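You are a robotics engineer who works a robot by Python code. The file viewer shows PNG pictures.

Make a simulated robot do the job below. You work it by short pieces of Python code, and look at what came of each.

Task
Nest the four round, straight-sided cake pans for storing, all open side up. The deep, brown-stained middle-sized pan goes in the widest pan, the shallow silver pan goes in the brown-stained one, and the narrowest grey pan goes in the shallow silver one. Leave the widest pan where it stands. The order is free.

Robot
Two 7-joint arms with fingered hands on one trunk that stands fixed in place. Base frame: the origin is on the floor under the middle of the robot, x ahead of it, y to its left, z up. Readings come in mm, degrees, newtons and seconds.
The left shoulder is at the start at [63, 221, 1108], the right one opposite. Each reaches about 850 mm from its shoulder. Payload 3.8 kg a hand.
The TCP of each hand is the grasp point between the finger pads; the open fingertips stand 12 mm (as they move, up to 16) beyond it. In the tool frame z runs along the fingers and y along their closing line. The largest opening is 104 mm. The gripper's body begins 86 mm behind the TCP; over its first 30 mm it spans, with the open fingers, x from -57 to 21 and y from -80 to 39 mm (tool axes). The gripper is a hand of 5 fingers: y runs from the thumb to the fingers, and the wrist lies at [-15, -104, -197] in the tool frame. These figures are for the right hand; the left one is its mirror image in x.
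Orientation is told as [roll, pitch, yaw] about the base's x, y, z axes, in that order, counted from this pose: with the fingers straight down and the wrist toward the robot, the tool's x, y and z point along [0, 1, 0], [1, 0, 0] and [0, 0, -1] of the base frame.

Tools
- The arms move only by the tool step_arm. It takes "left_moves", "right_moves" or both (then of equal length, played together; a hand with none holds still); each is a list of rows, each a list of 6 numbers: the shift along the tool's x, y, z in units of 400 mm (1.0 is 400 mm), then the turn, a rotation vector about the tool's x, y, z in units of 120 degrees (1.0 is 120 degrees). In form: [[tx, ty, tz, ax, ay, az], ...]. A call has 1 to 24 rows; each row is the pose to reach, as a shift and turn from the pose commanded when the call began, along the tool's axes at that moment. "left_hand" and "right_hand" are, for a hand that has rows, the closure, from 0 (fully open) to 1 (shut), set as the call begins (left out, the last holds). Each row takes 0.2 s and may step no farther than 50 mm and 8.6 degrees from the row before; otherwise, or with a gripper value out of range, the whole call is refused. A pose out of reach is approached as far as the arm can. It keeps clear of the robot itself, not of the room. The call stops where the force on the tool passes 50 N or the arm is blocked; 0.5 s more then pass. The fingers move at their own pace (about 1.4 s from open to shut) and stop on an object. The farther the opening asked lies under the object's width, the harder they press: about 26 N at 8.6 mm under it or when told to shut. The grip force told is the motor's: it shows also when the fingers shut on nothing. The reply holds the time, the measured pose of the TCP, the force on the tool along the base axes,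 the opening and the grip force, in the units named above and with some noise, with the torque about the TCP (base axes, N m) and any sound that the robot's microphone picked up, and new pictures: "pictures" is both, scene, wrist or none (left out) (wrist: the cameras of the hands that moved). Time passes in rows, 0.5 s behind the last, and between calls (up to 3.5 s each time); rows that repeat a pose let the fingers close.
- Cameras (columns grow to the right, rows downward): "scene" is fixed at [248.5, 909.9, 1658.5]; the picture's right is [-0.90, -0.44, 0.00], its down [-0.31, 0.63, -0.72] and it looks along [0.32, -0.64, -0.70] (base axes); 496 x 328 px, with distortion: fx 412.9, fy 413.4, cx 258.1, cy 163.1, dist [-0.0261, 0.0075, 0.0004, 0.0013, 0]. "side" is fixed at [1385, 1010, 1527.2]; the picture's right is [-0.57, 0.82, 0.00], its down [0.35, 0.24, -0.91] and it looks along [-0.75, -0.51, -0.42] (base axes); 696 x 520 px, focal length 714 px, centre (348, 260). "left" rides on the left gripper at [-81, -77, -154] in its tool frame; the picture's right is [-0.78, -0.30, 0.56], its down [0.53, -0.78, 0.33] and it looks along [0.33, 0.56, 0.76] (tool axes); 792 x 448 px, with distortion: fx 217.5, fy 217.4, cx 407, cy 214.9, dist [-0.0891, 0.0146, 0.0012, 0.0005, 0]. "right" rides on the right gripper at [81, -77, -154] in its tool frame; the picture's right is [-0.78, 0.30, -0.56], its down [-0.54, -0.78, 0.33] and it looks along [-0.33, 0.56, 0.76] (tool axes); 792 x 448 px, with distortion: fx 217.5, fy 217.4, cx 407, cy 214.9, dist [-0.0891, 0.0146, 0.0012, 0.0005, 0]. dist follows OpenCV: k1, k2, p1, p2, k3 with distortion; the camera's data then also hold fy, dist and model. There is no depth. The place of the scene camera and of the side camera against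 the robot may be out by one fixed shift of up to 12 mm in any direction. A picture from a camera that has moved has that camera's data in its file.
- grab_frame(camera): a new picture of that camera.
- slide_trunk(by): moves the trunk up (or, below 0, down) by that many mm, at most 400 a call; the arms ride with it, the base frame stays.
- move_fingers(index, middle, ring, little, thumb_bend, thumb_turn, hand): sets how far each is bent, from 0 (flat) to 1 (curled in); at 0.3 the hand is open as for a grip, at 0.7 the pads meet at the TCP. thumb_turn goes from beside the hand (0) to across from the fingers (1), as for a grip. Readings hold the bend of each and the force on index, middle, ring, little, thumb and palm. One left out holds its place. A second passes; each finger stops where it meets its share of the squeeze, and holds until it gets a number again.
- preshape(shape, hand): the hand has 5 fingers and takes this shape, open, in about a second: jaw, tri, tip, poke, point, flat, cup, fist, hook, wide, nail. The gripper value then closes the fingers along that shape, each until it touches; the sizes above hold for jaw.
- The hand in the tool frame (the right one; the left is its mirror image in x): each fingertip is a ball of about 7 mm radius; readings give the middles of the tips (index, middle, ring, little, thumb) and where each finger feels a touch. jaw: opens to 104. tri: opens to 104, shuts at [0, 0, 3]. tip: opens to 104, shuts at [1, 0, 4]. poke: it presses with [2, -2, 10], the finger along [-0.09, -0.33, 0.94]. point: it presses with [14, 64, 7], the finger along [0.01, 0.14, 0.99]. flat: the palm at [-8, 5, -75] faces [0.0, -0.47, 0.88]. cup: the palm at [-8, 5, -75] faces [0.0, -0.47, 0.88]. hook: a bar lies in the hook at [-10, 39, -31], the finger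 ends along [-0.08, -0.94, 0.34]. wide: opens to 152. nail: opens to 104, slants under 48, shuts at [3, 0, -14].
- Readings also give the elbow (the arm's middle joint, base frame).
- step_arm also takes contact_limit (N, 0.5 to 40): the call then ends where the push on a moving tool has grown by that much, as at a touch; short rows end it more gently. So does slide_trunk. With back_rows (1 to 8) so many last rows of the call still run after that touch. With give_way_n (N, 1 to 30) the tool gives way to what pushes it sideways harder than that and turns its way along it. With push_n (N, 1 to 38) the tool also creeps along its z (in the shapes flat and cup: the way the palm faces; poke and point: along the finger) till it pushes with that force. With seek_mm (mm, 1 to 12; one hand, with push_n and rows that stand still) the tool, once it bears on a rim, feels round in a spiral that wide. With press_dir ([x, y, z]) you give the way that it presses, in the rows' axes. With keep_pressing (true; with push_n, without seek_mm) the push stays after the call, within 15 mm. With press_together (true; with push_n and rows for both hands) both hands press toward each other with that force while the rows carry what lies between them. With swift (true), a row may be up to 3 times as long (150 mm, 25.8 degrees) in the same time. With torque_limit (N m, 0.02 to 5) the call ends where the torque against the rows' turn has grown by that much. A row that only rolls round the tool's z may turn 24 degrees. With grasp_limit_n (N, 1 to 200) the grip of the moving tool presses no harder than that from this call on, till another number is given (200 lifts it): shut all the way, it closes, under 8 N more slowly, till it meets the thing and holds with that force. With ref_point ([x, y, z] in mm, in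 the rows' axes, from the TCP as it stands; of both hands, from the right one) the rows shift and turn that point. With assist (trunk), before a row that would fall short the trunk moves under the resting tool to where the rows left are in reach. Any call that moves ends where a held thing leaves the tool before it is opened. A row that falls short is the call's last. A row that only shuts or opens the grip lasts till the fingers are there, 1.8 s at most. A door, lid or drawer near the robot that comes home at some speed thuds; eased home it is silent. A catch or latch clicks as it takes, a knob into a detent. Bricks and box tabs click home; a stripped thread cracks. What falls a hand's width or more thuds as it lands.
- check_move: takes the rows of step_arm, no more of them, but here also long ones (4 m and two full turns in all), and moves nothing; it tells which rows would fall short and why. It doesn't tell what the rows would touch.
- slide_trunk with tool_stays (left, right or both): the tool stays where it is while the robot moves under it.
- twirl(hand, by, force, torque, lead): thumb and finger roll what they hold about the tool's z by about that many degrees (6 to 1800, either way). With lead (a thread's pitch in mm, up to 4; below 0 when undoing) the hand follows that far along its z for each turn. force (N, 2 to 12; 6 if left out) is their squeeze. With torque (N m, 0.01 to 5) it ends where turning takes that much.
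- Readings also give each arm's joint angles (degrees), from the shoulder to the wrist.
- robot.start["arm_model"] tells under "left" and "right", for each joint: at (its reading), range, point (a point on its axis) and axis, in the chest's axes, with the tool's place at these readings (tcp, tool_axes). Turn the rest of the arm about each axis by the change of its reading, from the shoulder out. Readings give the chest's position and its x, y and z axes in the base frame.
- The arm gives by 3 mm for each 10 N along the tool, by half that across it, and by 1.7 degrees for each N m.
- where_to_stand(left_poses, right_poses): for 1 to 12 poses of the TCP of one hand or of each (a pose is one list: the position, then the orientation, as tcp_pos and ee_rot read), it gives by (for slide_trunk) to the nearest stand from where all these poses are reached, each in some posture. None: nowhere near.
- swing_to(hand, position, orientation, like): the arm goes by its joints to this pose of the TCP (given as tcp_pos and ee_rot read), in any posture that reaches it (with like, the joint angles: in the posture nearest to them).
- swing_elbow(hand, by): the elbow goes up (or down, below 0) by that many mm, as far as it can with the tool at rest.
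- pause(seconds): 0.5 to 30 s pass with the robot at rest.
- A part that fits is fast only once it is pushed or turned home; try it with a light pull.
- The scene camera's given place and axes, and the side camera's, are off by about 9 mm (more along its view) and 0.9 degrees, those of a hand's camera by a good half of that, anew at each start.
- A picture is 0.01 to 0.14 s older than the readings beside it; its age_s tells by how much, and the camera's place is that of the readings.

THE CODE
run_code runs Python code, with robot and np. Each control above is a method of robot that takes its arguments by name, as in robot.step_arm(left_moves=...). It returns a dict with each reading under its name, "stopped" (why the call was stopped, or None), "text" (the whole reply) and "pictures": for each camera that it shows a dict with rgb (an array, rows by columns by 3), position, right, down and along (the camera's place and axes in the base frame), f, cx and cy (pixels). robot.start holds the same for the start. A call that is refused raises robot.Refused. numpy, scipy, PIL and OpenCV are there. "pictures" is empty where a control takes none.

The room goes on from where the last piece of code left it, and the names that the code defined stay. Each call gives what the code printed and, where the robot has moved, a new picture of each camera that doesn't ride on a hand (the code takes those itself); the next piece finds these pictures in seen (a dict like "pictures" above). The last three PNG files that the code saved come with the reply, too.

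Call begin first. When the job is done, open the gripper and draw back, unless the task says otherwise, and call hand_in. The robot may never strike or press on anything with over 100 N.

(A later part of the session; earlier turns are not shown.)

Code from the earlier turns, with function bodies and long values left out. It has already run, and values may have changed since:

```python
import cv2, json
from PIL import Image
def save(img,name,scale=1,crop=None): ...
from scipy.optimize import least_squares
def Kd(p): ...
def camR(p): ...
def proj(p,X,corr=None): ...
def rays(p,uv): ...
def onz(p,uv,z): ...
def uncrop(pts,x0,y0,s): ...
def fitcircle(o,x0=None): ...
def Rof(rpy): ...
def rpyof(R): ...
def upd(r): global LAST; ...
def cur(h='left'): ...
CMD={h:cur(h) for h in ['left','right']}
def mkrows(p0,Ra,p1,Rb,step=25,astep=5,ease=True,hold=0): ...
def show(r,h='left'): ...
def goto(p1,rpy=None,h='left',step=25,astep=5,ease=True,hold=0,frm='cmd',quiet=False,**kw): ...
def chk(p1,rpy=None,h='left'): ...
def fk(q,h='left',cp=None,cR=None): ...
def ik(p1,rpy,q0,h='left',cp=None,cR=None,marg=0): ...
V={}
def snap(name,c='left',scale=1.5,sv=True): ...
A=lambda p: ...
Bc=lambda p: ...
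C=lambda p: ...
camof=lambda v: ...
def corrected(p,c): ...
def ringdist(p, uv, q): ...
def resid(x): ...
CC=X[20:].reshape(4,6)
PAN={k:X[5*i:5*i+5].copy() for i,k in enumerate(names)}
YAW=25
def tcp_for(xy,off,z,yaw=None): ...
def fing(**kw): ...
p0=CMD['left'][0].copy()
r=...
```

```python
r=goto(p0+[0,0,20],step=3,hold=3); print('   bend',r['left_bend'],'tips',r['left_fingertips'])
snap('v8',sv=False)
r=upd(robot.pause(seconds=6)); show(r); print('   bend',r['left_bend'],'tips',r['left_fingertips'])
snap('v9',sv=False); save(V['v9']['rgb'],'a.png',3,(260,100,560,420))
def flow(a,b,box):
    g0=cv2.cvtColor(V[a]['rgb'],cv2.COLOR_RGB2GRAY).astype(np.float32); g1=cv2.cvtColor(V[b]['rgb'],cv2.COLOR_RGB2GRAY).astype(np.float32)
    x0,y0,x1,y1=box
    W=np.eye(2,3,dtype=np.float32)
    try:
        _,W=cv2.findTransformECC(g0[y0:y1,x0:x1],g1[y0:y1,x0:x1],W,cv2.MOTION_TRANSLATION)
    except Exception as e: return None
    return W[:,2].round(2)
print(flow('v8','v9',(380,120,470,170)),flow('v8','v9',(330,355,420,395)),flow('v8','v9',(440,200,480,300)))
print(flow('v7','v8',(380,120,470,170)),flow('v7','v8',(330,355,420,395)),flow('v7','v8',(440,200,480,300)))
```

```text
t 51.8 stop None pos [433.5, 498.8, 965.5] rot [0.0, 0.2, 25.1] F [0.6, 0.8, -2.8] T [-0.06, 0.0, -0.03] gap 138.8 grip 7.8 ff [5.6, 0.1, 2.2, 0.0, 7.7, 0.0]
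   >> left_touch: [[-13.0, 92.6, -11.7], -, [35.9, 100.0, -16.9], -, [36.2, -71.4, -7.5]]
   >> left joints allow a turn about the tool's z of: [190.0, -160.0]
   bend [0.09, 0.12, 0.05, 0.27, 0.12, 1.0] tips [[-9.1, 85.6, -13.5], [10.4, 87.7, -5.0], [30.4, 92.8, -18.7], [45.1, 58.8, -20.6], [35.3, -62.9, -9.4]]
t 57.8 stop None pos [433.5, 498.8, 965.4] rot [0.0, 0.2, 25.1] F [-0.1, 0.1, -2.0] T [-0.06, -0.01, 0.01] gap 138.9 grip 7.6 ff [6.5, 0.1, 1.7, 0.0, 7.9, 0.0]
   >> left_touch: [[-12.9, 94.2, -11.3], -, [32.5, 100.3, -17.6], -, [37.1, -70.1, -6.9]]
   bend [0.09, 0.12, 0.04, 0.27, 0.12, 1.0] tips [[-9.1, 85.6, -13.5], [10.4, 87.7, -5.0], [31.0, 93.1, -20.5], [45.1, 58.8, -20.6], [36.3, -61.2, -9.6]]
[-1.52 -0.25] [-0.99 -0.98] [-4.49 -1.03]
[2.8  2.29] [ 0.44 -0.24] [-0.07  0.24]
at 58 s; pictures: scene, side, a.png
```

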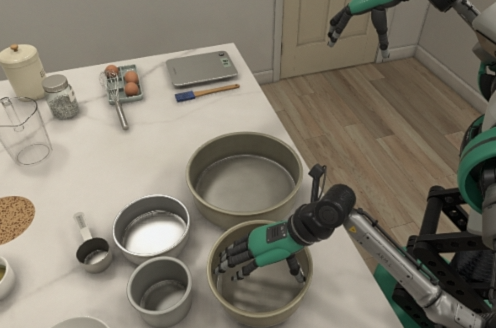

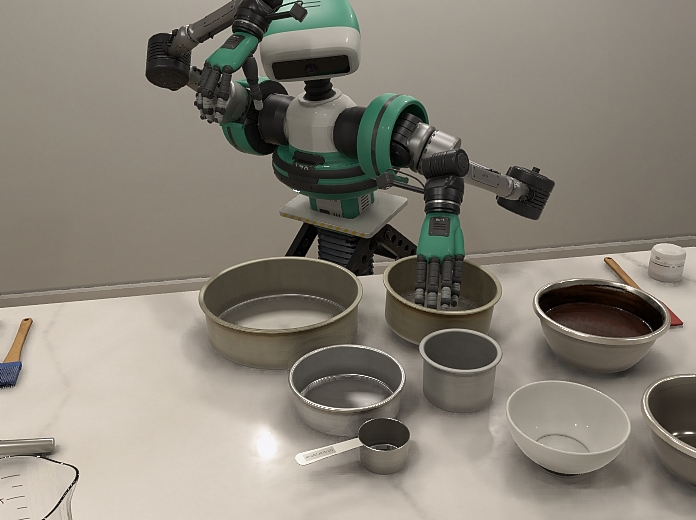

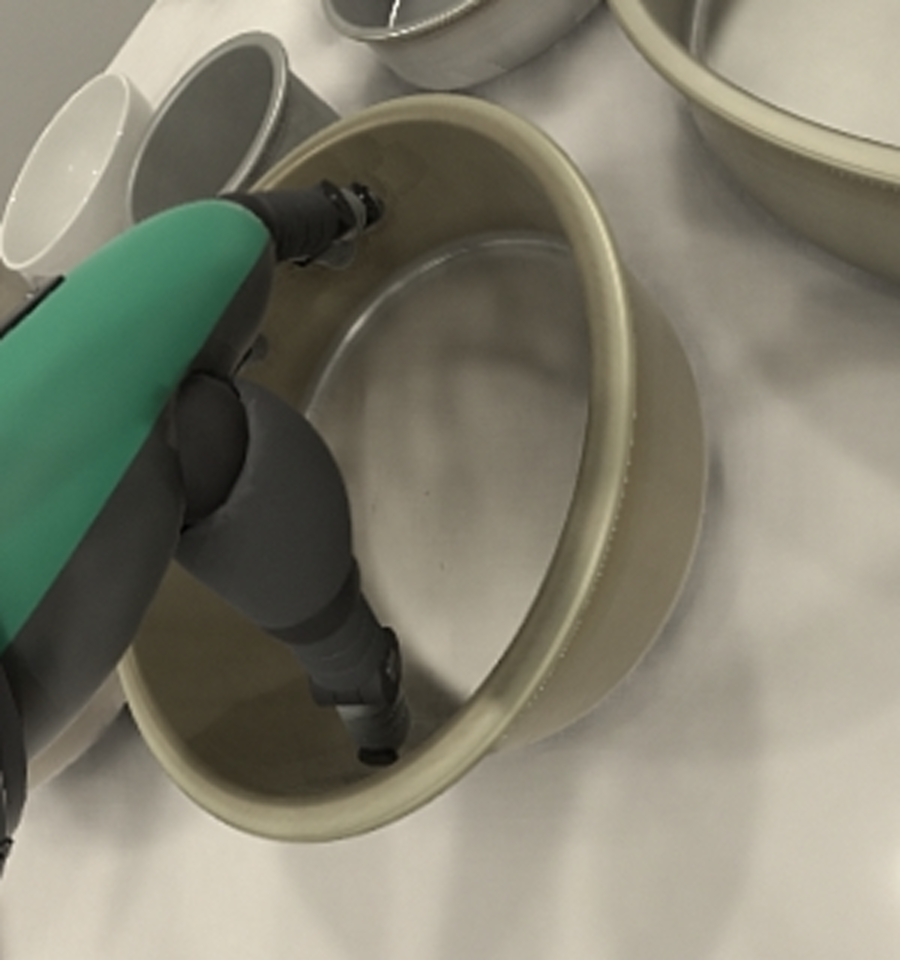

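```python
r=goto(p0+[0,0,0],step=2,ease=False,hold=2); print('   bend',r['left_bend'],'tips',r['left_fingertips'])
r=fing(index=0.16,middle=0.18,ring=0.14)
r=upd(robot.preshape(shape='jaw',hand='left')); show(r); print('   bend',r['left_bend'],'tips',r['left_fingertips'])
snap('v10',sv=False); save(V['v10']['rgb'],'a.png',3,(260,100,560,420))
```

```text
t 60.3 stop None pos [433.4, 496.6, 948.8] rot [0.0, -0.3, 25.3] F [-0.2, -0.6, 3.3] T [0.1, -0.17, 0.13] gap 139.3 grip 6.6 ff [7.9, 0.1, 0.0, 0.0, 7.1, 0.1]
   >> left_touch: [[-17.0, 92.1, -12.0], -, -, -, [40.4, -67.6, -6.8]]
   >> left joints allow a turn about the tool's z of: [190.0, -160.0]
   bend [0.09, 0.12, 0.07, 0.27, 0.12, 1.0] tips [[-12.6, 86.4, -13.6], [10.4, 87.7, -5.0], [32.4, 90.1, -15.8], [45.1, 58.8, -20.6], [34.4, -61.5, -8.1]]
t 61.6 stop None pos [433.9, 498.9, 944.9] rot [0.0, 0.1, 25.1] F [1.1, -0.3, -1.7] T [0.02, 0.01, -0.04] gap 133.1 grip 0.5 ff [0.0, 0.1, 0.0, 0.0, 0.9, 0.0]
   >> left_touch: [-, -, -, -, [35.8, -79.2, -10.0]]
   bend [0.2, 0.18, 0.14, 0.27, 0.04, 1.0] tips [[-7.8, 71.7, -3.8], [12.0, 79.8, -0.4], [30.1, 82.1, -10.1], [45.1, 58.8, -20.6], [35.1, -70.6, -12.8]]
t 62.5 stop None pos [433.8, 498.9, 944.9] rot [0.0, 0.1, 25.1] F [-0.3, -0.9, -0.2] T [0.0, 0.03, 0.01] gap 101.0 grip 0.1 ff [0.1, 0.1, 0.1, 0.0, 0.0, 0.0]
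   bend [0.31, 0.3, 0.3, 0.31, 0.32, 0.97] tips [[-5.8, 56.0, 3.1], [10.9, 58.7, 3.6], [27.6, 59.5, 0.0], [43.3, 56.9, -19.2], [0.1, -60.1, 2.7]]
at 63 s; pictures: scene, side, a.png
```

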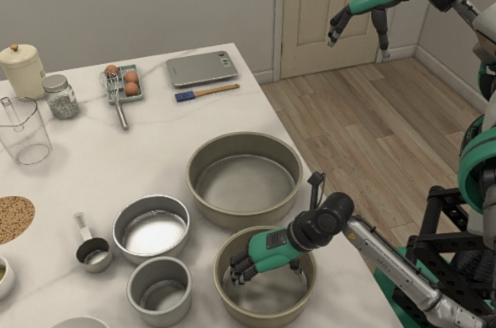

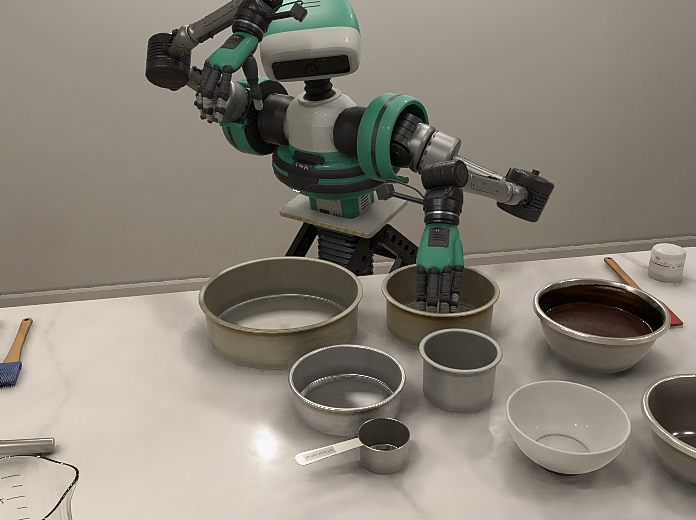

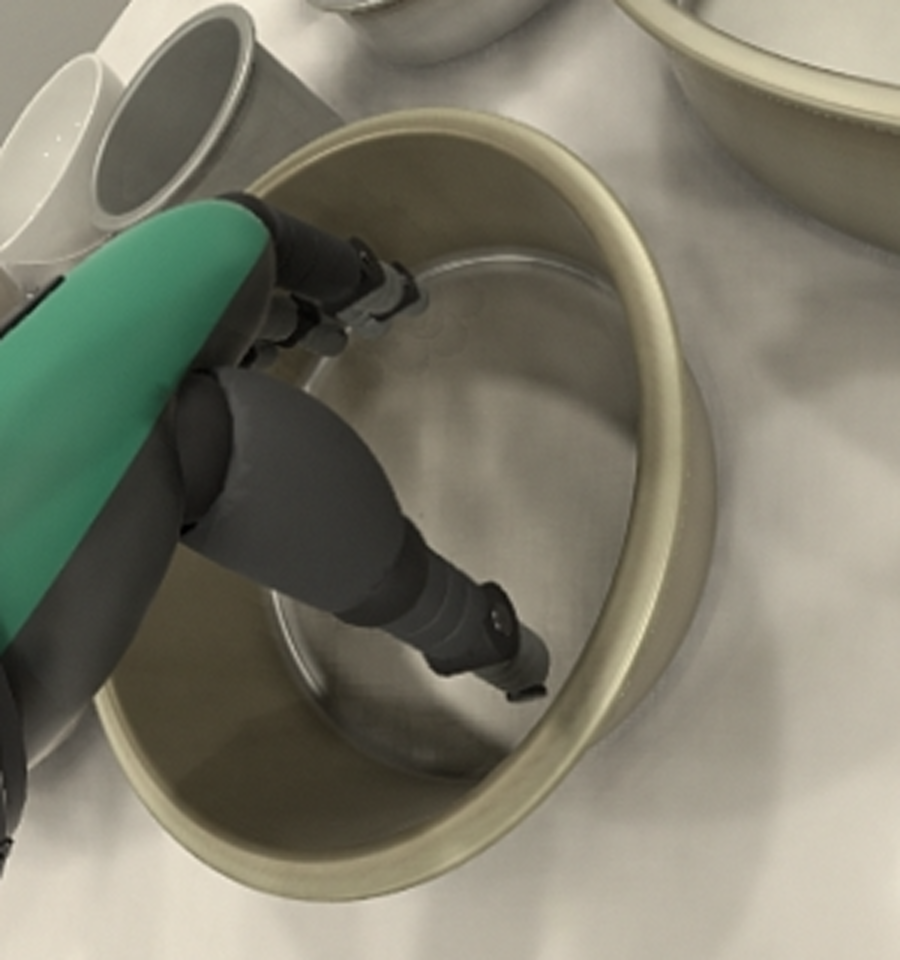

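```python
def ringpts(p,c,n,Rr,a,N=120):
    n=np.array(n,float)/np.linalg.norm(n); e1=np.cross([0,1,0],n); e1/=np.linalg.norm(e1); e2=np.cross(n,e1)
    th=np.linspace(0,2*np.pi,N,endpoint=False)
    rad=np.outer(np.cos(th),e1)+np.outer(np.sin(th),e2); t=np.cross(n,rad)
    Cc=c+Rr*rad; v=Cc-p['position']; m=np.cross(v,t); m/=np.linalg.norm(m,axis=1)[:,None]
    m*=np.sign((m*rad).sum(1))[:,None]
    return Cc+a*m,Cc-a*m
def ringdist3(p,uv,c,n,Rr):
    n=np.array(n,float)/np.linalg.norm(n); v=rays(p,uv); o=np.array(p['position'])
    Xp=o+v*(((c-o)@n)/(v@n))[:,None]; d=Xp-c; rr=np.linalg.norm(d,axis=1); rad=d/rr[:,None]
    m=np.cross(v,np.cross(n,rad)); m/=np.linalg.norm(m,axis=1)[:,None]
    return (rr-Rr)*np.abs((m*rad).sum(1))
def fitring(v,k,outer,inner,c0,tilt=False,fixz=False):
    p=corrected(V[v],CC[camof(v)]); Rr,a=PAN[k][3:]
    def res(w):
        n=[w[3],w[4],1]; r=list(ringdist3(p,outer,w[:3],n,Rr)-a)
        if len(inner): r+=list(ringdist3(p,inner,w[:3],n,Rr)+a)
        r+=[w[3]*(0.1 if tilt else 1e4),w[4]*(0.1 if tilt else 1e4),(w[2]-c0[2])*(10 if fixz else 0)]
        return r
    s=least_squares(res,[*c0,0,0],loss='soft_l1',f_scale=0.5)
    return s.x[:3],np.array([s.x[3],s.x[4],1]),s.fun[:-3]
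def overlay(v,rings,name,crop,scale):
    p=corrected(V[v],CC[camof(v)]); x0,y0,x1,y1=crop
    img=cv2.resize(p['rgb'][y0:y1,x0:x1],None,fx=scale,fy=scale,interpolation=cv2.INTER_CUBIC).copy()
    for k,c,n in rings:
        for Xs,col in zip(ringpts(p,np.array(c),n,*PAN[k][3:],N=72),[(255,0,0),(0,0,255)]):
            for u in (proj(p,Xs)-[x0,y0]+.5)*scale-.5:
                if np.all(np.abs(u)<5000): cv2.circle(img,(int(round(u[0])),int(round(u[1]))),1,col,-1)
    Image.fromarray(img).save(name)
def intool(Xw,h='left'):
    p,R=cur(h); return R.T@(np.array(Xw)-p)
U=lambda p:uncrop(p,260,100,3)
c,n,e=fitring('v10','B',U([(440,108),(685,440),(330,901),(95,700),(590,178),(250,183),(480,852),(170,825)]),U([(440,133),(638,430),(320,860),(560,700)]),PAN['B'][:3])
print(c.round(1),e.round(1),intool(c).round(1))
cB=c
overlay('v10',[('B',c,n),('W',PAN['W'][:3],[0,0,1]),('G',PAN['G'][:3],[0,0,1]),('S',PAN['S'][:3],[0,0,1])],'a.png',(260,0,660,420),2.5)
```

```text
[430.4 516.7 983.3] [-0.  -0.2  0.  -0.5 -1.   0.4  0.1 -1.5  1.4 -0.3  1.3  0.5] [ 17.5   4.3 -38.5]
at 63 s; pictures: a.png
```

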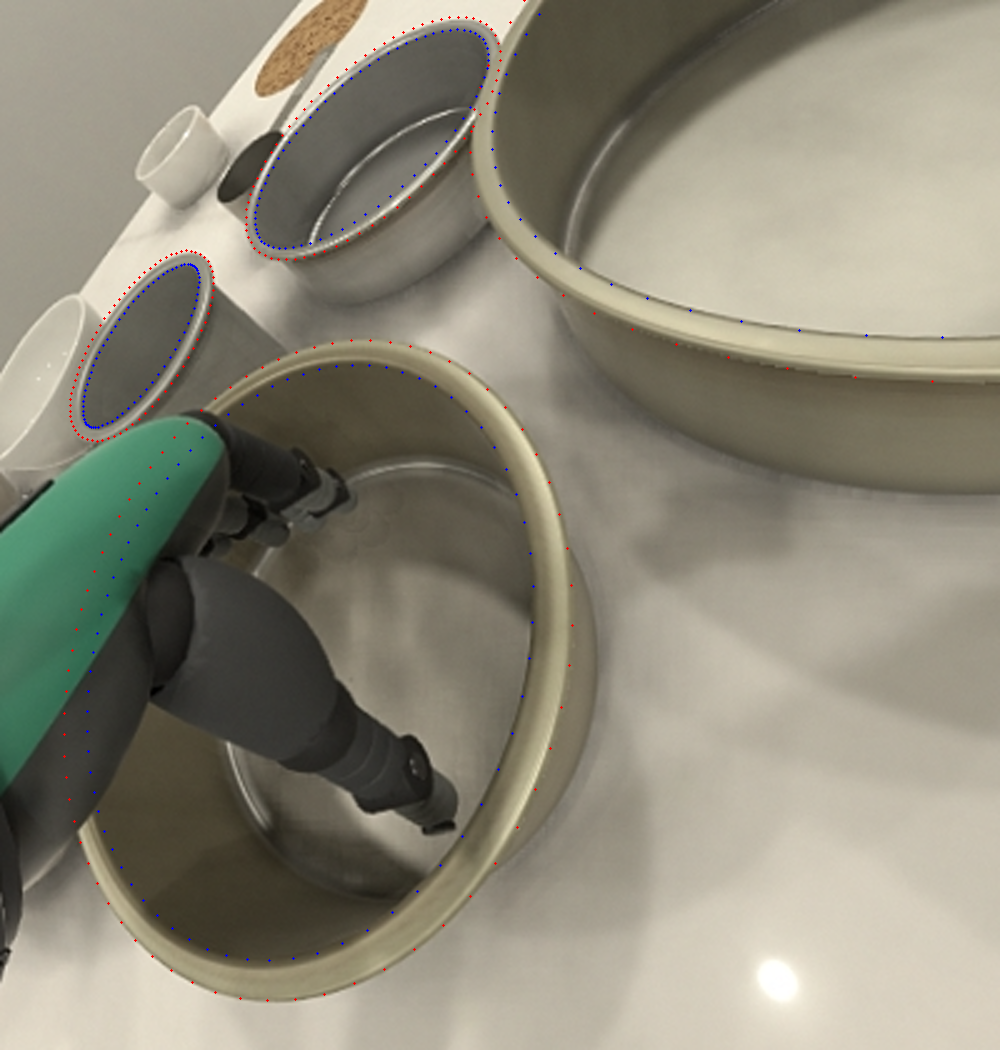

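```python
CMD['left']=cur()
tB=tcp_for(cB[:2],(5,0),946)
r=goto(tB,[0,0,YAW],step=5,hold=2)
r=upd(robot.preshape(shape='wide',hand='left')); show(r); print('   bend',r['left_bend'],'tips',r['left_fingertips'])
r=upd(robot.pause(seconds=1.5)); show(r); print('   bend',r['left_bend'],'tips',r['left_fingertips'])
snap('v11',sv=False); save(V['v11']['rgb'],'a.png',3,(260,100,560,420))
```

```text
t 63.2 stop stopped in row 2 (left hand): the held thing left the tool; the commanded pose is now the measured one pos [433.8, 498.9, 944.9] rot [0.0, 0.1, 25.1] F [-0.1, -0.4, -0.4] T [0.01, -0.03, 0.02] gap 101.0 grip 0.0 ff [0.0, 0.1, 0.0, 0.1, 0.0, 0.0]
   >> left joints allow a turn about the tool's z of: [190.0, -160.0]
   >> stopped in row 2 (left hand): the held thing left the tool; the commanded pose is now the measured one
t 64.1 stop None pos [434.0, 498.4, 944.9] rot [0.0, 0.2, 25.1] F [-0.9, -0.2, -1.8] T [-0.05, 0.03, 0.03] gap 149.5 grip 0.1 ff [3.6, 6.6, 1.4, 0.1, 10.8, 0.1]
   >> left_touch: [[-9.5, 84.6, -15.1], [10.8, 87.9, -24.7], [32.0, 86.9, -16.6], -, [-4.4, -83.4, -6.8]]
   bend [0.18, 0.21, 0.15, 0.06, 0.11, 1.0] tips [[-5.0, 77.4, -12.2], [9.9, 74.7, -8.7], [27.1, 81.0, -14.6], [45.2, 72.8, -33.3], [-0.2, -72.7, -7.4]]
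t 65.6 stop None pos [434.1, 498.5, 945.3] rot [0.0, 0.3, 25.1] F [-0.5, -0.4, -1.3] T [-0.01, 0.11, -0.02] gap 148.6 grip 0.1 ff [11.5, 20.3, 3.3, 1.2, 37.3, 0.0]
   >> left_touch: [[-9.6, 85.9, -14.2], [11.2, 89.2, -28.3], [28.4, 89.1, -18.4], [50.2, 83.0, -36.7], [-1.5, -81.3, -8.1]]
   bend [0.16, 0.18, 0.13, 0.0, 0.1, 1.0] tips [[-5.8, 80.0, -13.0], [11.3, 78.7, -10.5], [27.3, 81.8, -17.1], [44.9, 77.3, -37.6], [2.9, -71.7, -7.9]]
at 66 s; pictures: scene, side, a.png
```

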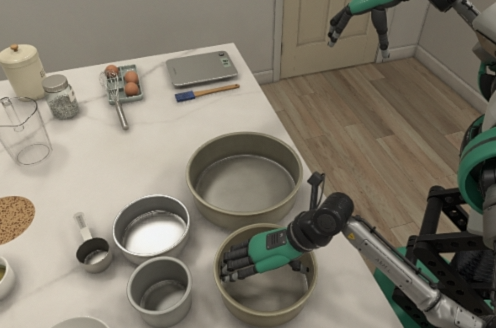

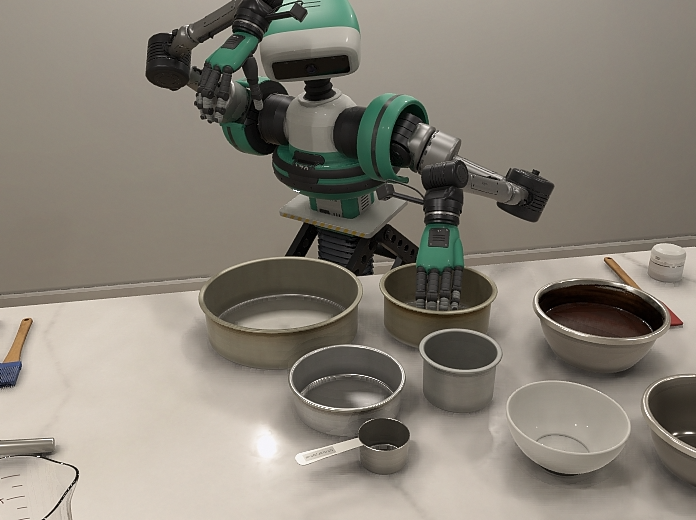

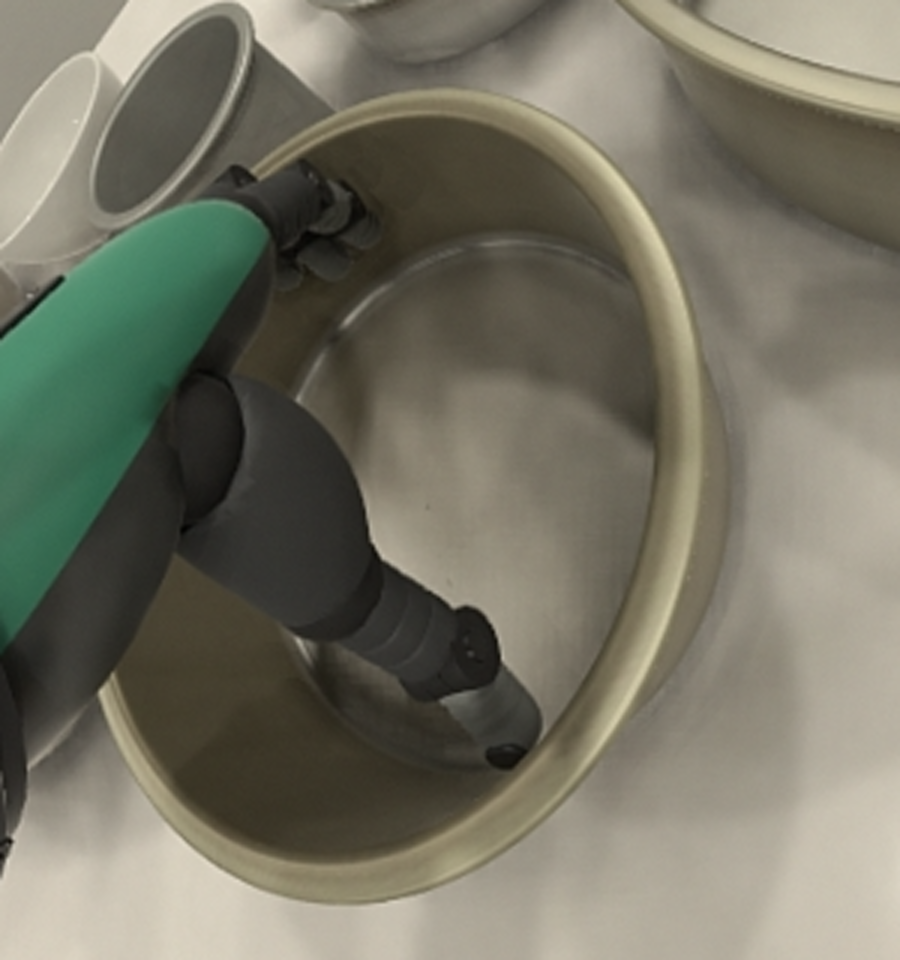

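```python
def st(r): show(r); print('   bend',r['left_bend'],'tips',r['left_fingertips']); return r
def hand(v,n=3,**kw):
    return st(upd(robot.step_arm(left_moves=[[0]*6]*n,left_hand=v,**kw)))
r=st(upd(robot.pause(seconds=0.5)))
if max(r['left_finger forces'])>42:
    r=hand(0.04)
    r=st(upd(robot.pause(seconds=1.0)))
```

```text
t 66.2 stop None pos [433.3, 498.2, 946.8] rot [0.3, 0.5, 25.1] F [-0.1, 0.9, 0.3] T [0.07, 0.25, -0.03] gap 149.0 grip 0.1 ff [11.2, 19.8, 4.8, 7.5, 43.7, 0.0]
   >> left_touch: [[-9.8, 86.8, -14.7], [10.8, 90.7, -27.6], [29.4, 90.1, -18.9], [49.9, 84.3, -36.2], [-0.8, -80.6, -6.0]]
   bend [0.15, 0.17, 0.12, 0.0, 0.11, 1.0] tips [[-6.6, 81.4, -13.0], [11.0, 79.7, -11.0], [27.3, 84.8, -17.0], [44.9, 77.3, -37.6], [1.8, -69.8, -7.5]]
t 67.5 stop stopped in row 3 (left hand): the held thing left the tool; the commanded pose is now the measured one pos [434.8, 498.7, 946.7] rot [0.0, -0.4, 25.1] F [0.1, 0.5, 0.5] T [0.19, -0.29, 0.01] gap 147.6 grip 0.1 ff [0.8, 8.0, 0.6, 0.0, 10.8, 0.0]
   >> left_touch: [[-9.9, 83.9, -7.1], [10.7, 88.3, -25.2], [32.7, 86.8, -16.7], -, [-3.2, -83.8, -7.8]]
   >> left joints allow a turn about the tool's z of: [190.0, -160.0]
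   >> stopped in row 3 (left hand): the held thing left the tool; the commanded pose is now the measured one
   bend [0.18, 0.2, 0.15, 0.04, 0.08, 1.0] tips [[-5.8, 77.4, -11.1], [10.7, 75.6, -8.9], [26.8, 81.1, -14.2], [45.3, 75.1, -33.8], [1.1, -73.9, -7.1]]
t 68.5 stop None pos [434.7, 498.7, 946.7] rot [0.1, -0.5, 25.1] F [1.5, 0.2, 2.0] T [0.18, -0.34, 0.02] gap 147.5 grip 0.0 ff [4.6, 12.4, 0.7, 4.2, 22.6, 0.1]
   >> left_touch: [[-10.1, 84.4, -9.1], [10.6, 88.2, -25.5], [31.2, 87.8, -17.4], [49.5, 81.3, -32.6], [-2.8, -83.0, -7.3]]
   bend [0.18, 0.2, 0.15, 0.04, 0.15, 1.0] tips [[-5.8, 77.4, -11.1], [11.2, 77.3, -8.2], [27.0, 80.2, -13.5], [45.3, 75.1, -33.8], [1.1, -73.9, -7.1]]
at 68 s; pictures: scene, side
```

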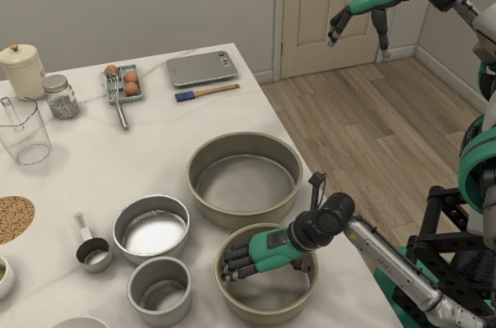

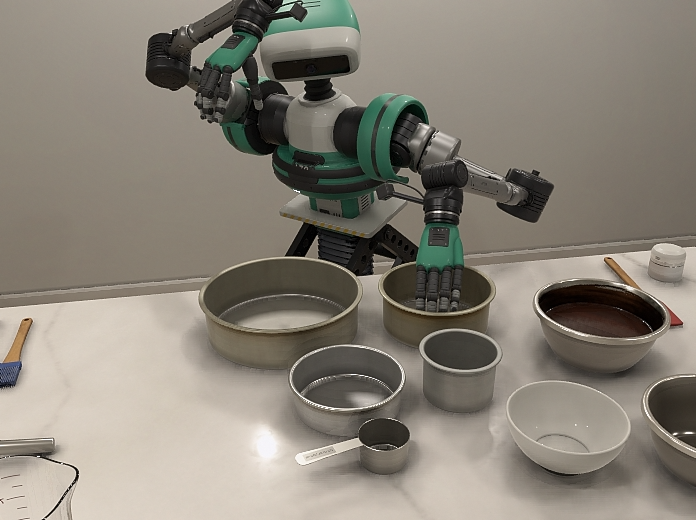

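```python
for i in range(5):
    r=upd(robot.pause(seconds=0.7)); print(r['time_s'],r['stopped'],r['left_finger forces'],r['left_force'],r['left_finger_gap'],r['left_fingertips'][4])
    if max(r['left_finger forces'])>45:
        r=hand(0.07); break
st(r)
snap('v11',sv=False); save(V['v11']['rgb'],'a.png',3,(260,100,560,420))
```

```text
69.2 None [4.4, 17.5, 1.2, 3.4, 27.0, 0.1] [1.4, 0.9, 0.7] 147.0 [0.9, -73.4, -8.0]
69.9 None [5.2, 20.3, 1.0, 4.6, 29.7, 0.0] [-0.7, 0.2, 0.2] 147.4 [-0.3, -73.8, -7.0]
70.6 None [6.4, 16.6, 0.0, 9.8, 31.5, 0.1] [-1.2, -0.4, -0.3] 147.3 [-1.0, -72.0, -6.8]
71.3 None [4.2, 18.8, 0.1, 9.7, 30.9, 0.1] [-0.5, 0.5, 0.0] 148.5 [-2.6, -71.8, -6.8]
72.0 None [5.4, 16.9, 0.1, 9.0, 29.9, 0.1] [0.3, 0.6, -0.1] 148.2 [-2.1, -72.3, -7.0]
t 72.0 stop None pos [433.9, 498.3, 946.1] rot [0.2, 0.0, 25.3] F [0.3, 0.6, -0.1] T [0.14, -0.04, 0.06] gap 148.2 grip 0.0 ff [5.4, 16.9, 0.1, 9.0, 29.9, 0.1]
   >> left_touch: [[-10.1, 87.4, -8.6], [11.5, 90.1, -27.5], -, [49.4, 83.2, -34.4], [-6.1, -80.9, -7.1]]
   bend [0.16, 0.18, 0.15, 0.02, 0.15, 1.0] tips [[-5.7, 80.1, -13.2], [11.2, 79.9, -9.9], [28.4, 79.6, -13.8], [44.7, 76.0, -36.0], [-2.1, -72.3, -7.0]]
at 72 s; pictures: scene, side, a.png
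```

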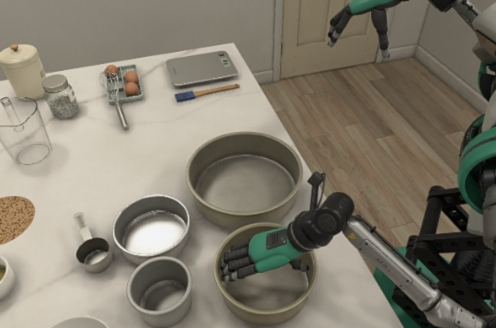

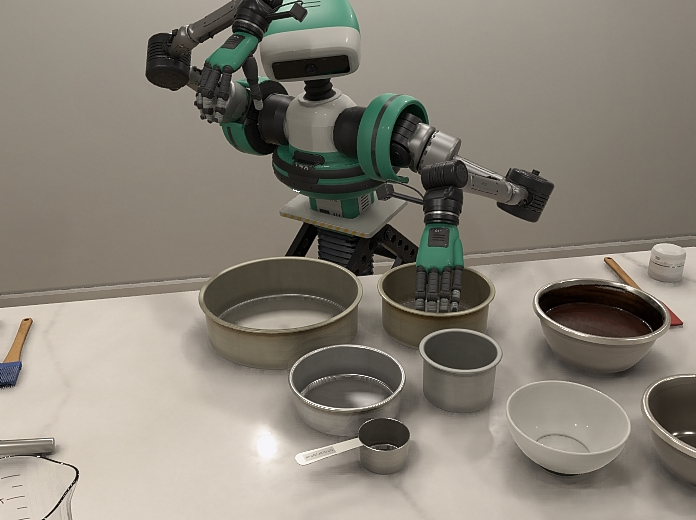

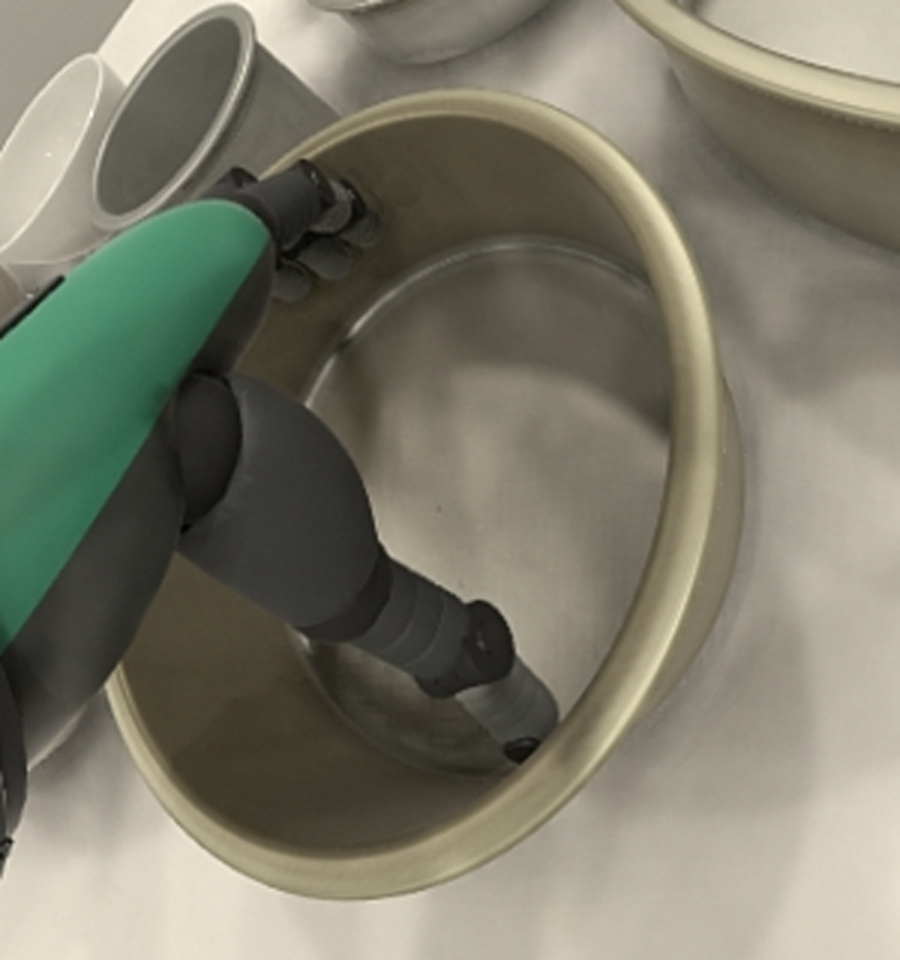

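```python
CMD['left']=cur(); p0=CMD['left'][0].copy()
r=st(goto(p0+[0,0,20],[0,0,YAW],step=4,hold=2,quiet=True))
snap('v12',sv=False)
r=st(upd(robot.pause(seconds=3)))
snap('v13',sv=False); save(V['v13']['rgb'],'a.png',3,(260,100,560,420))
print(flow('v12','v13',(380,120,470,170)),flow('v12','v13',(330,365,420,405)),flow('v12','v13',(460,200,510,300)))
```

```text
t 74.1 stop None pos [433.3, 499.5, 965.3] rot [-0.1, 0.1, 25.0] F [-0.5, 0.6, -1.8] T [-0.05, 0.04, -0.01] gap 147.1 grip 0.0 ff [3.9, 19.7, 0.0, 5.1, 29.1, 0.0]
   >> left_touch: [[-10.7, 85.6, -6.9], [11.3, 90.2, -26.9], -, [49.6, 83.4, -35.7], [-5.0, -82.2, -7.1]]
   >> left joints allow a turn about the tool's z of: [190.0, -170.0]
   bend [0.16, 0.18, 0.15, 0.01, 0.12, 1.0] tips [[-5.4, 79.6, -11.9], [10.8, 78.3, -9.6], [28.4, 79.6, -13.8], [44.7, 76.0, -36.0], [-1.2, -71.8, -7.0]]
t 77.1 stop None pos [433.4, 499.5, 965.2] rot [-0.1, 0.1, 25.0] F [0.5, 0.0, -0.3] T [0.0, 0.01, 0.01] gap 147.8 grip 0.1 ff [4.3, 22.9, 0.0, 0.0, 27.3, 0.0]
   >> left_touch: [[-9.6, 86.3, -10.8], [10.4, 90.2, -27.2], -, -, [-3.7, -82.2, -8.2]]
   bend [0.17, 0.18, 0.15, 0.02, 0.11, 1.0] tips [[-5.4, 79.6, -11.9], [10.8, 78.3, -9.6], [28.4, 79.6, -13.8], [44.7, 76.0, -36.0], [0.5, -72.4, -8.0]]
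[-1.45 -0.39] [1.44 0.05] [-2.87  0.58]
at 77 s; pictures: scene, side, a.png
```

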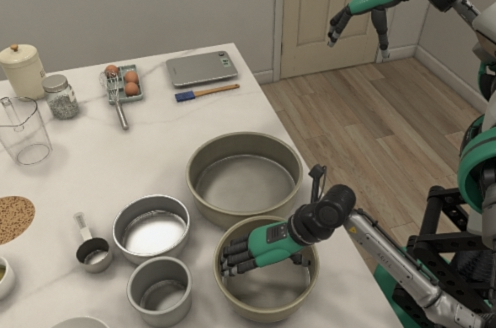

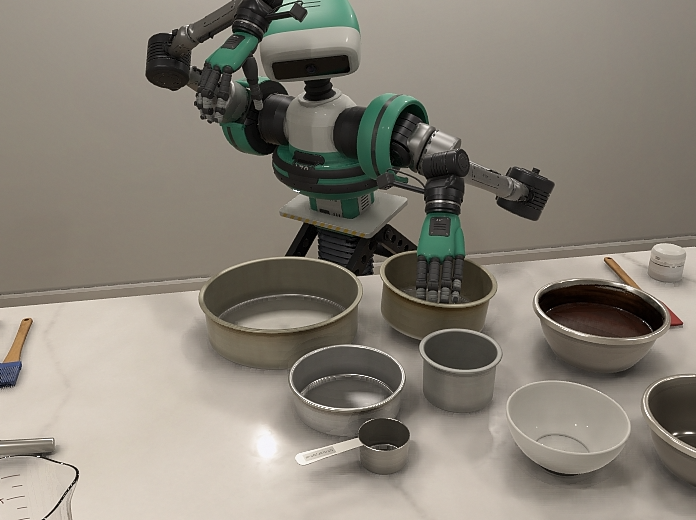

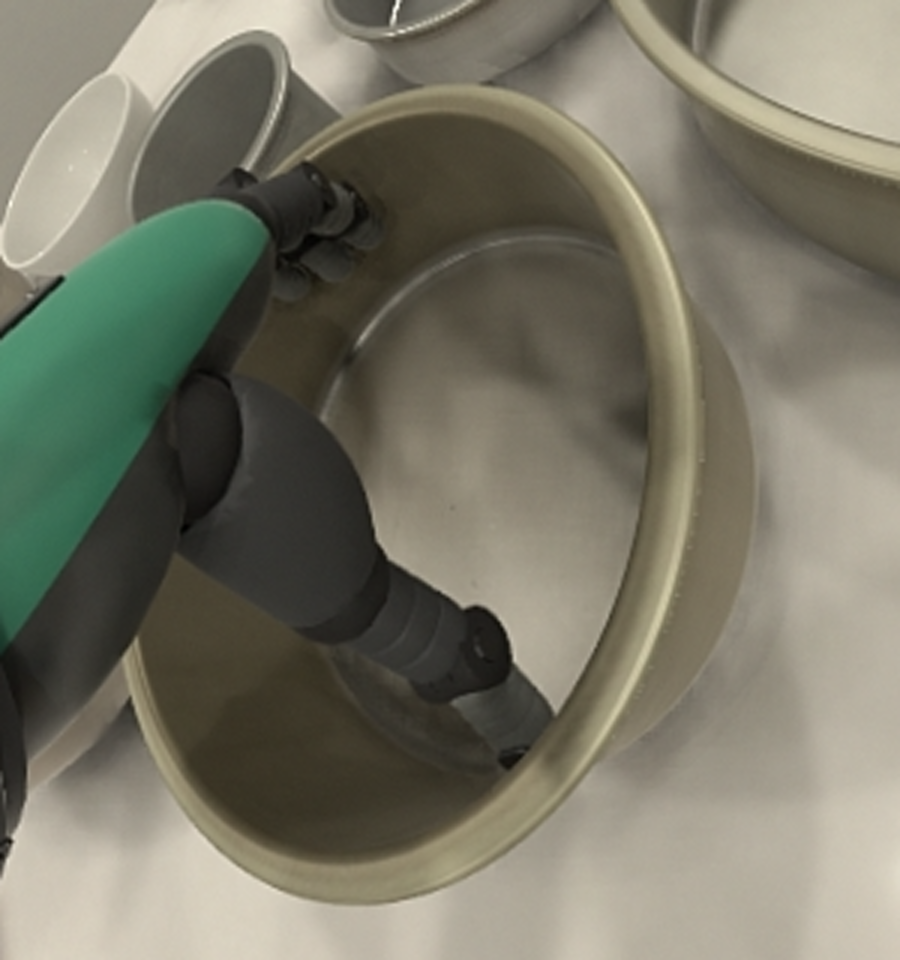

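```python
c,n,e=fitring('v13','B',U([(465,85),(698,400),(360,906),(130,700),(610,160),(280,163),(520,838),(220,852),(610,750)]),U([(465,111),(650,400),(345,863),(570,680)]),[431,505,1003],tilt=True)
print(c.round(1),n.round(3),np.degrees(np.arctan(np.hypot(*n[:2]))).round(1),e.round(1),intool(c).round(1),(cur()[1].T@n).round(3))
overlay('v13',[('B',c,n)],'a.png',(260,100,560,420),3)
nn=n/np.linalg.norm(n); print('bottom centre',(c-nn*75).round(1),'lowest',(c-nn*75)[2]-86*np.hypot(*nn[:2]))
```

```text
[ 430.6  513.2 1004. ] [-0.029  0.106  1.   ] 6.3 [-0.2  0.  -0.1  0.1 -0.6 -0.1 -0.3 -0.4  1.   1.5  0.5  1.  -1.3] [ 13.5   3.1 -38.9] [ 0.107  0.017 -1.   ]
bottom centre [432.7 505.3 929.5] lowest 920.0654658730701
at 77 s; pictures: a.png
```

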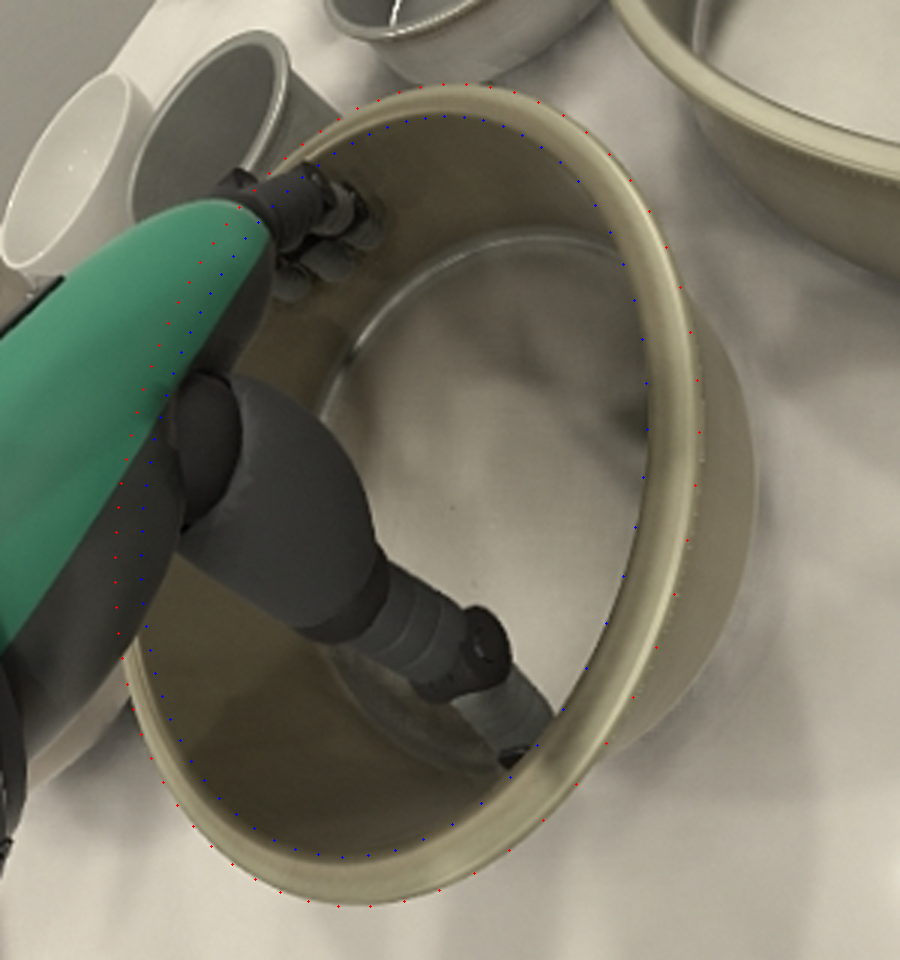

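```python
r=st(upd(robot.pause(seconds=2.5)))
snap('v14',sv=False); save(V['v14']['rgb'],'a.png',3,(260,100,560,420))
print(flow('v13','v14',(380,120,470,170)),flow('v13','v14',(330,365,420,405)),flow('v13','v14',(460,200,510,300)))
```

```text
t 79.6 stop None pos [433.4, 499.4, 965.2] rot [-0.1, 0.1, 25.0] F [0.3, -0.4, -3.3] T [-0.03, 0.03, 0.02] gap 147.2 grip 0.0 ff [4.3, 24.2, 0.0, 0.0, 28.4, 0.0]
   >> left_touch: [[-10.0, 85.8, -7.7], [11.3, 88.8, -27.3], -, -, [-6.1, -82.0, -8.3]]
   bend [0.17, 0.18, 0.15, 0.02, 0.11, 1.0] tips [[-5.8, 79.5, -10.8], [10.8, 78.3, -9.6], [28.4, 79.6, -13.8], [44.7, 76.0, -36.0], [-2.3, -72.7, -8.3]]
[ 0.4  -0.33] [ 0.89 -0.01] [0.87 0.09]
at 80 s; pictures: scene, side, a.png
```

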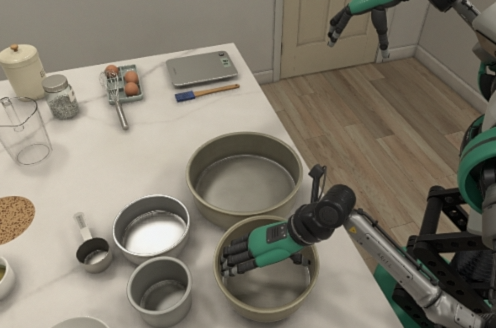

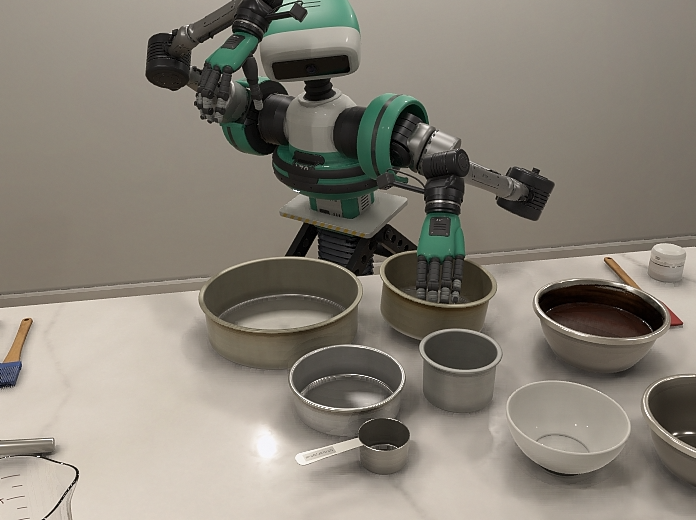

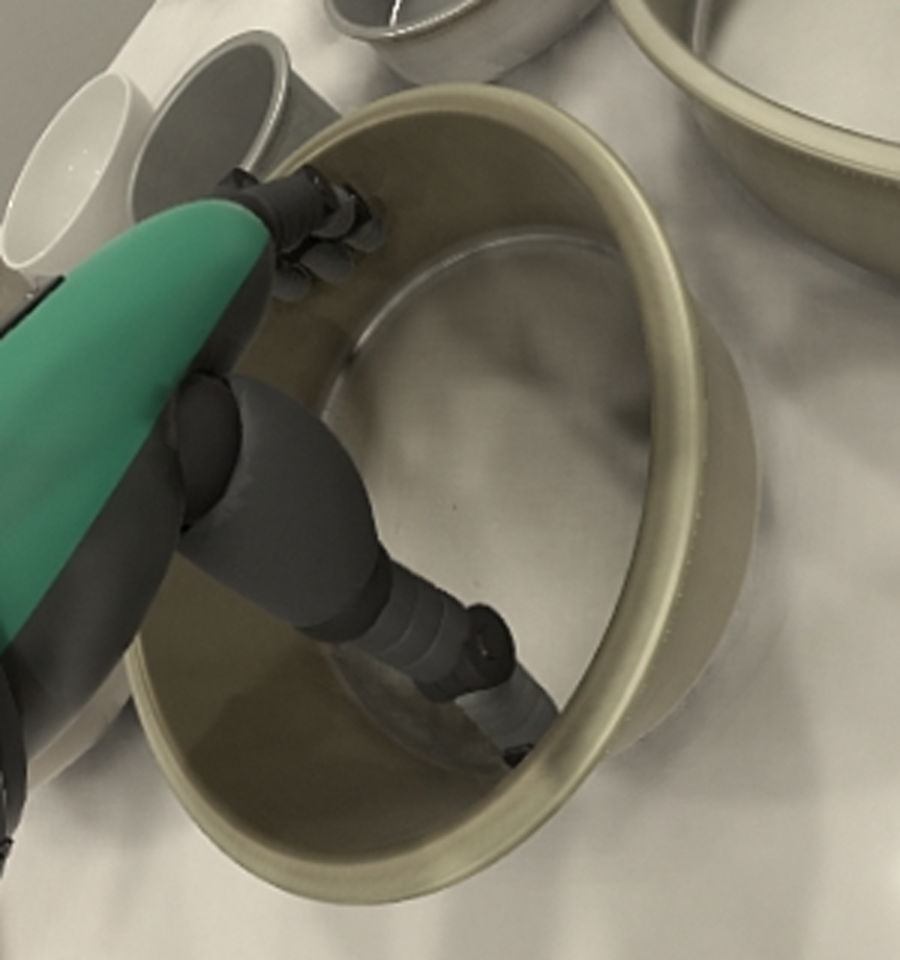

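```python
r=st(goto([p0[0],p0[1],1065],step=18,quiet=True))
tW=tcp_for(PAN['W'][:2],(9,2),1065)
if r['stopped'] is None and r['left_finger forces'][4]>12:
    r=st(goto(tW,step=25,quiet=True))
snap('v15')
```

```text
t 82.0 stop None pos [434.6, 498.2, 1062.9] rot [-0.1, 0.2, 24.7] F [0.5, -0.2, -1.9] T [-0.05, 0.0, -0.04] gap 147.7 grip 0.1 ff [3.5, 25.8, 0.0, 0.1, 29.4, 0.0]
   >> left_touch: [[-9.8, 85.6, -7.5], [11.7, 90.1, -27.7], -, -, [-4.7, -82.7, -8.1]]
   >> left joints allow a turn about the tool's z of: [130.0, -150.0]
   bend [0.16, 0.18, 0.15, 0.02, 0.11, 1.0] tips [[-5.8, 79.5, -10.8], [10.8, 78.3, -9.6], [28.4, 79.6, -13.8], [44.7, 76.0, -36.0], [-1.0, -72.9, -8.7]]
t 86.3 stop None pos [589.4, 296.5, 1066.9] rot [-0.1, 0.2, 24.7] F [-0.4, 0.5, -2.5] T [-0.01, -0.02, 0.03] gap 147.8 grip 0.0 ff [1.3, 26.8, 0.0, 0.0, 28.4, 0.0]
   >> left_touch: [[-10.3, 85.8, -14.1], [11.5, 90.4, -26.1], -, -, [-4.8, -81.9, -7.8]]
   >> left joints allow a turn about the tool's z of: [130.0, -60.0]
   bend [0.17, 0.18, 0.15, 0.02, 0.11, 1.0] tips [[-6.2, 80.1, -12.1], [11.2, 79.3, -9.2], [28.4, 79.6, -13.8], [44.7, 76.0, -36.0], [-1.0, -72.9, -8.7]]
at 86 s; pictures: scene, side, v15.png
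```

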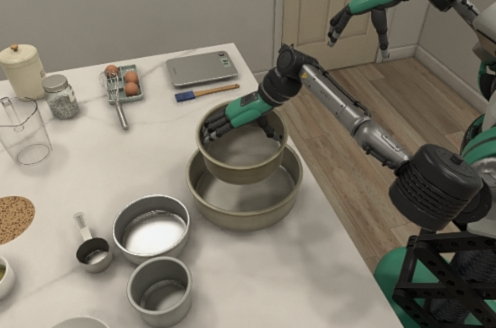

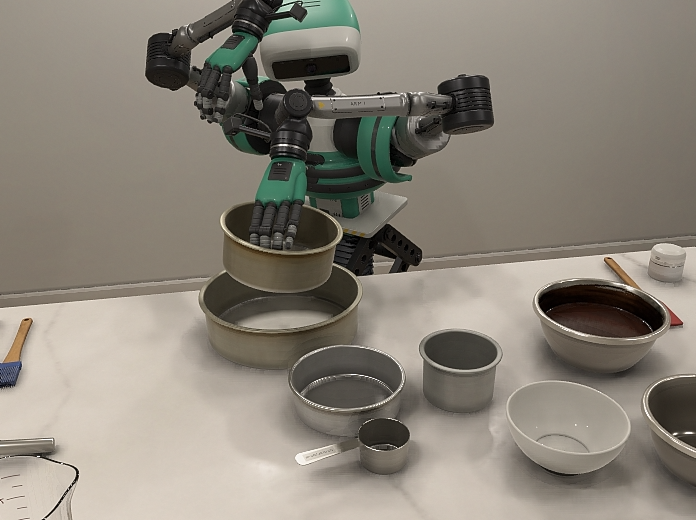

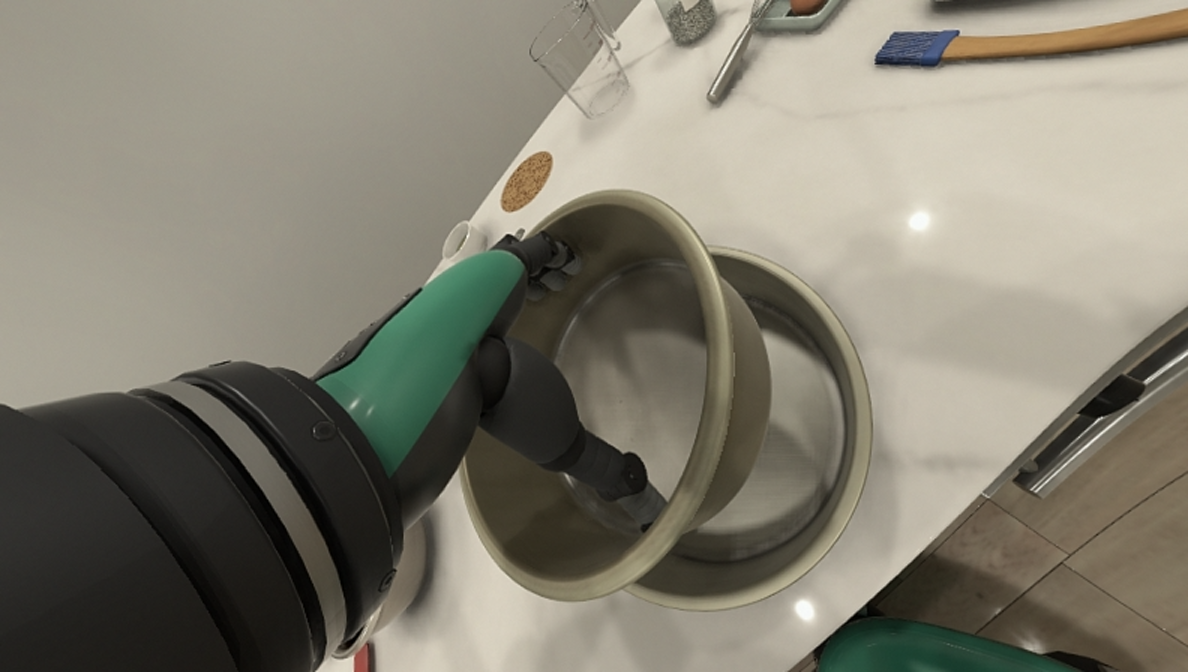

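```python
r=st(goto([tW[0],tW[1],975],[0,0,YAW],step=14,quiet=True))
if r['stopped'] is None:
    r=st(goto([tW[0],tW[1],944],step=1.6,ease=False,contact_limit=7,quiet=True))
snap('v16')
```

```text
t 89.0 stop None pos [589.4, 296.0, 976.3] rot [-0.1, 0.2, 24.7] F [-0.4, 0.6, 0.3] T [-0.01, 0.0, -0.03] gap 147.9 grip 0.1 ff [0.9, 25.5, 0.0, 0.0, 27.4, 0.0]
   >> left_touch: [[-11.3, 85.9, -14.8], [11.3, 90.1, -26.5], -, -, [-4.6, -81.8, -8.8]]
   >> left joints allow a turn about the tool's z of: [140.0, -70.0]
   bend [0.17, 0.18, 0.15, 0.02, 0.11, 1.0] tips [[-6.9, 78.9, -11.7], [10.9, 78.7, -10.1], [28.4, 79.6, -13.8], [44.7, 76.0, -36.0], [-1.0, -72.9, -8.7]]
t 93.6 stop stopped in row 20 (left hand): the force on the tool changed by as much as was asked; the commanded pose now lies on the row's line, as far along as the tool got pos [590.4, 295.1, 951.3] rot [0.8, -1.0, 24.5] F [0.6, 0.4, 1.7] T [0.31, -0.17, -0.06] gap 147.5 grip 0.1 ff [0.0, 26.0, 0.0, 4.0, 33.6, 0.0]
   >> left_touch: [-, [12.4, 90.4, -27.3], -, [49.0, 83.8, -36.2], [-5.0, -82.0, -7.0]]
   >> left joints allow a turn about the tool's z of: [140.0, -80.0]
   >> stopped in row 20 (left hand): the force on the tool changed by as much as was asked; the commanded pose now lies on the row's line, as far along as the tool got
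   bend [0.17, 0.17, 0.15, 0.0, 0.13, 1.0] tips [[-6.2, 79.0, -11.6], [10.5, 79.7, -10.0], [28.4, 79.6, -13.8], [44.8, 76.6, -35.8], [-1.0, -72.7, -7.9]]
at 94 s; pictures: scene, side, v16.png
```

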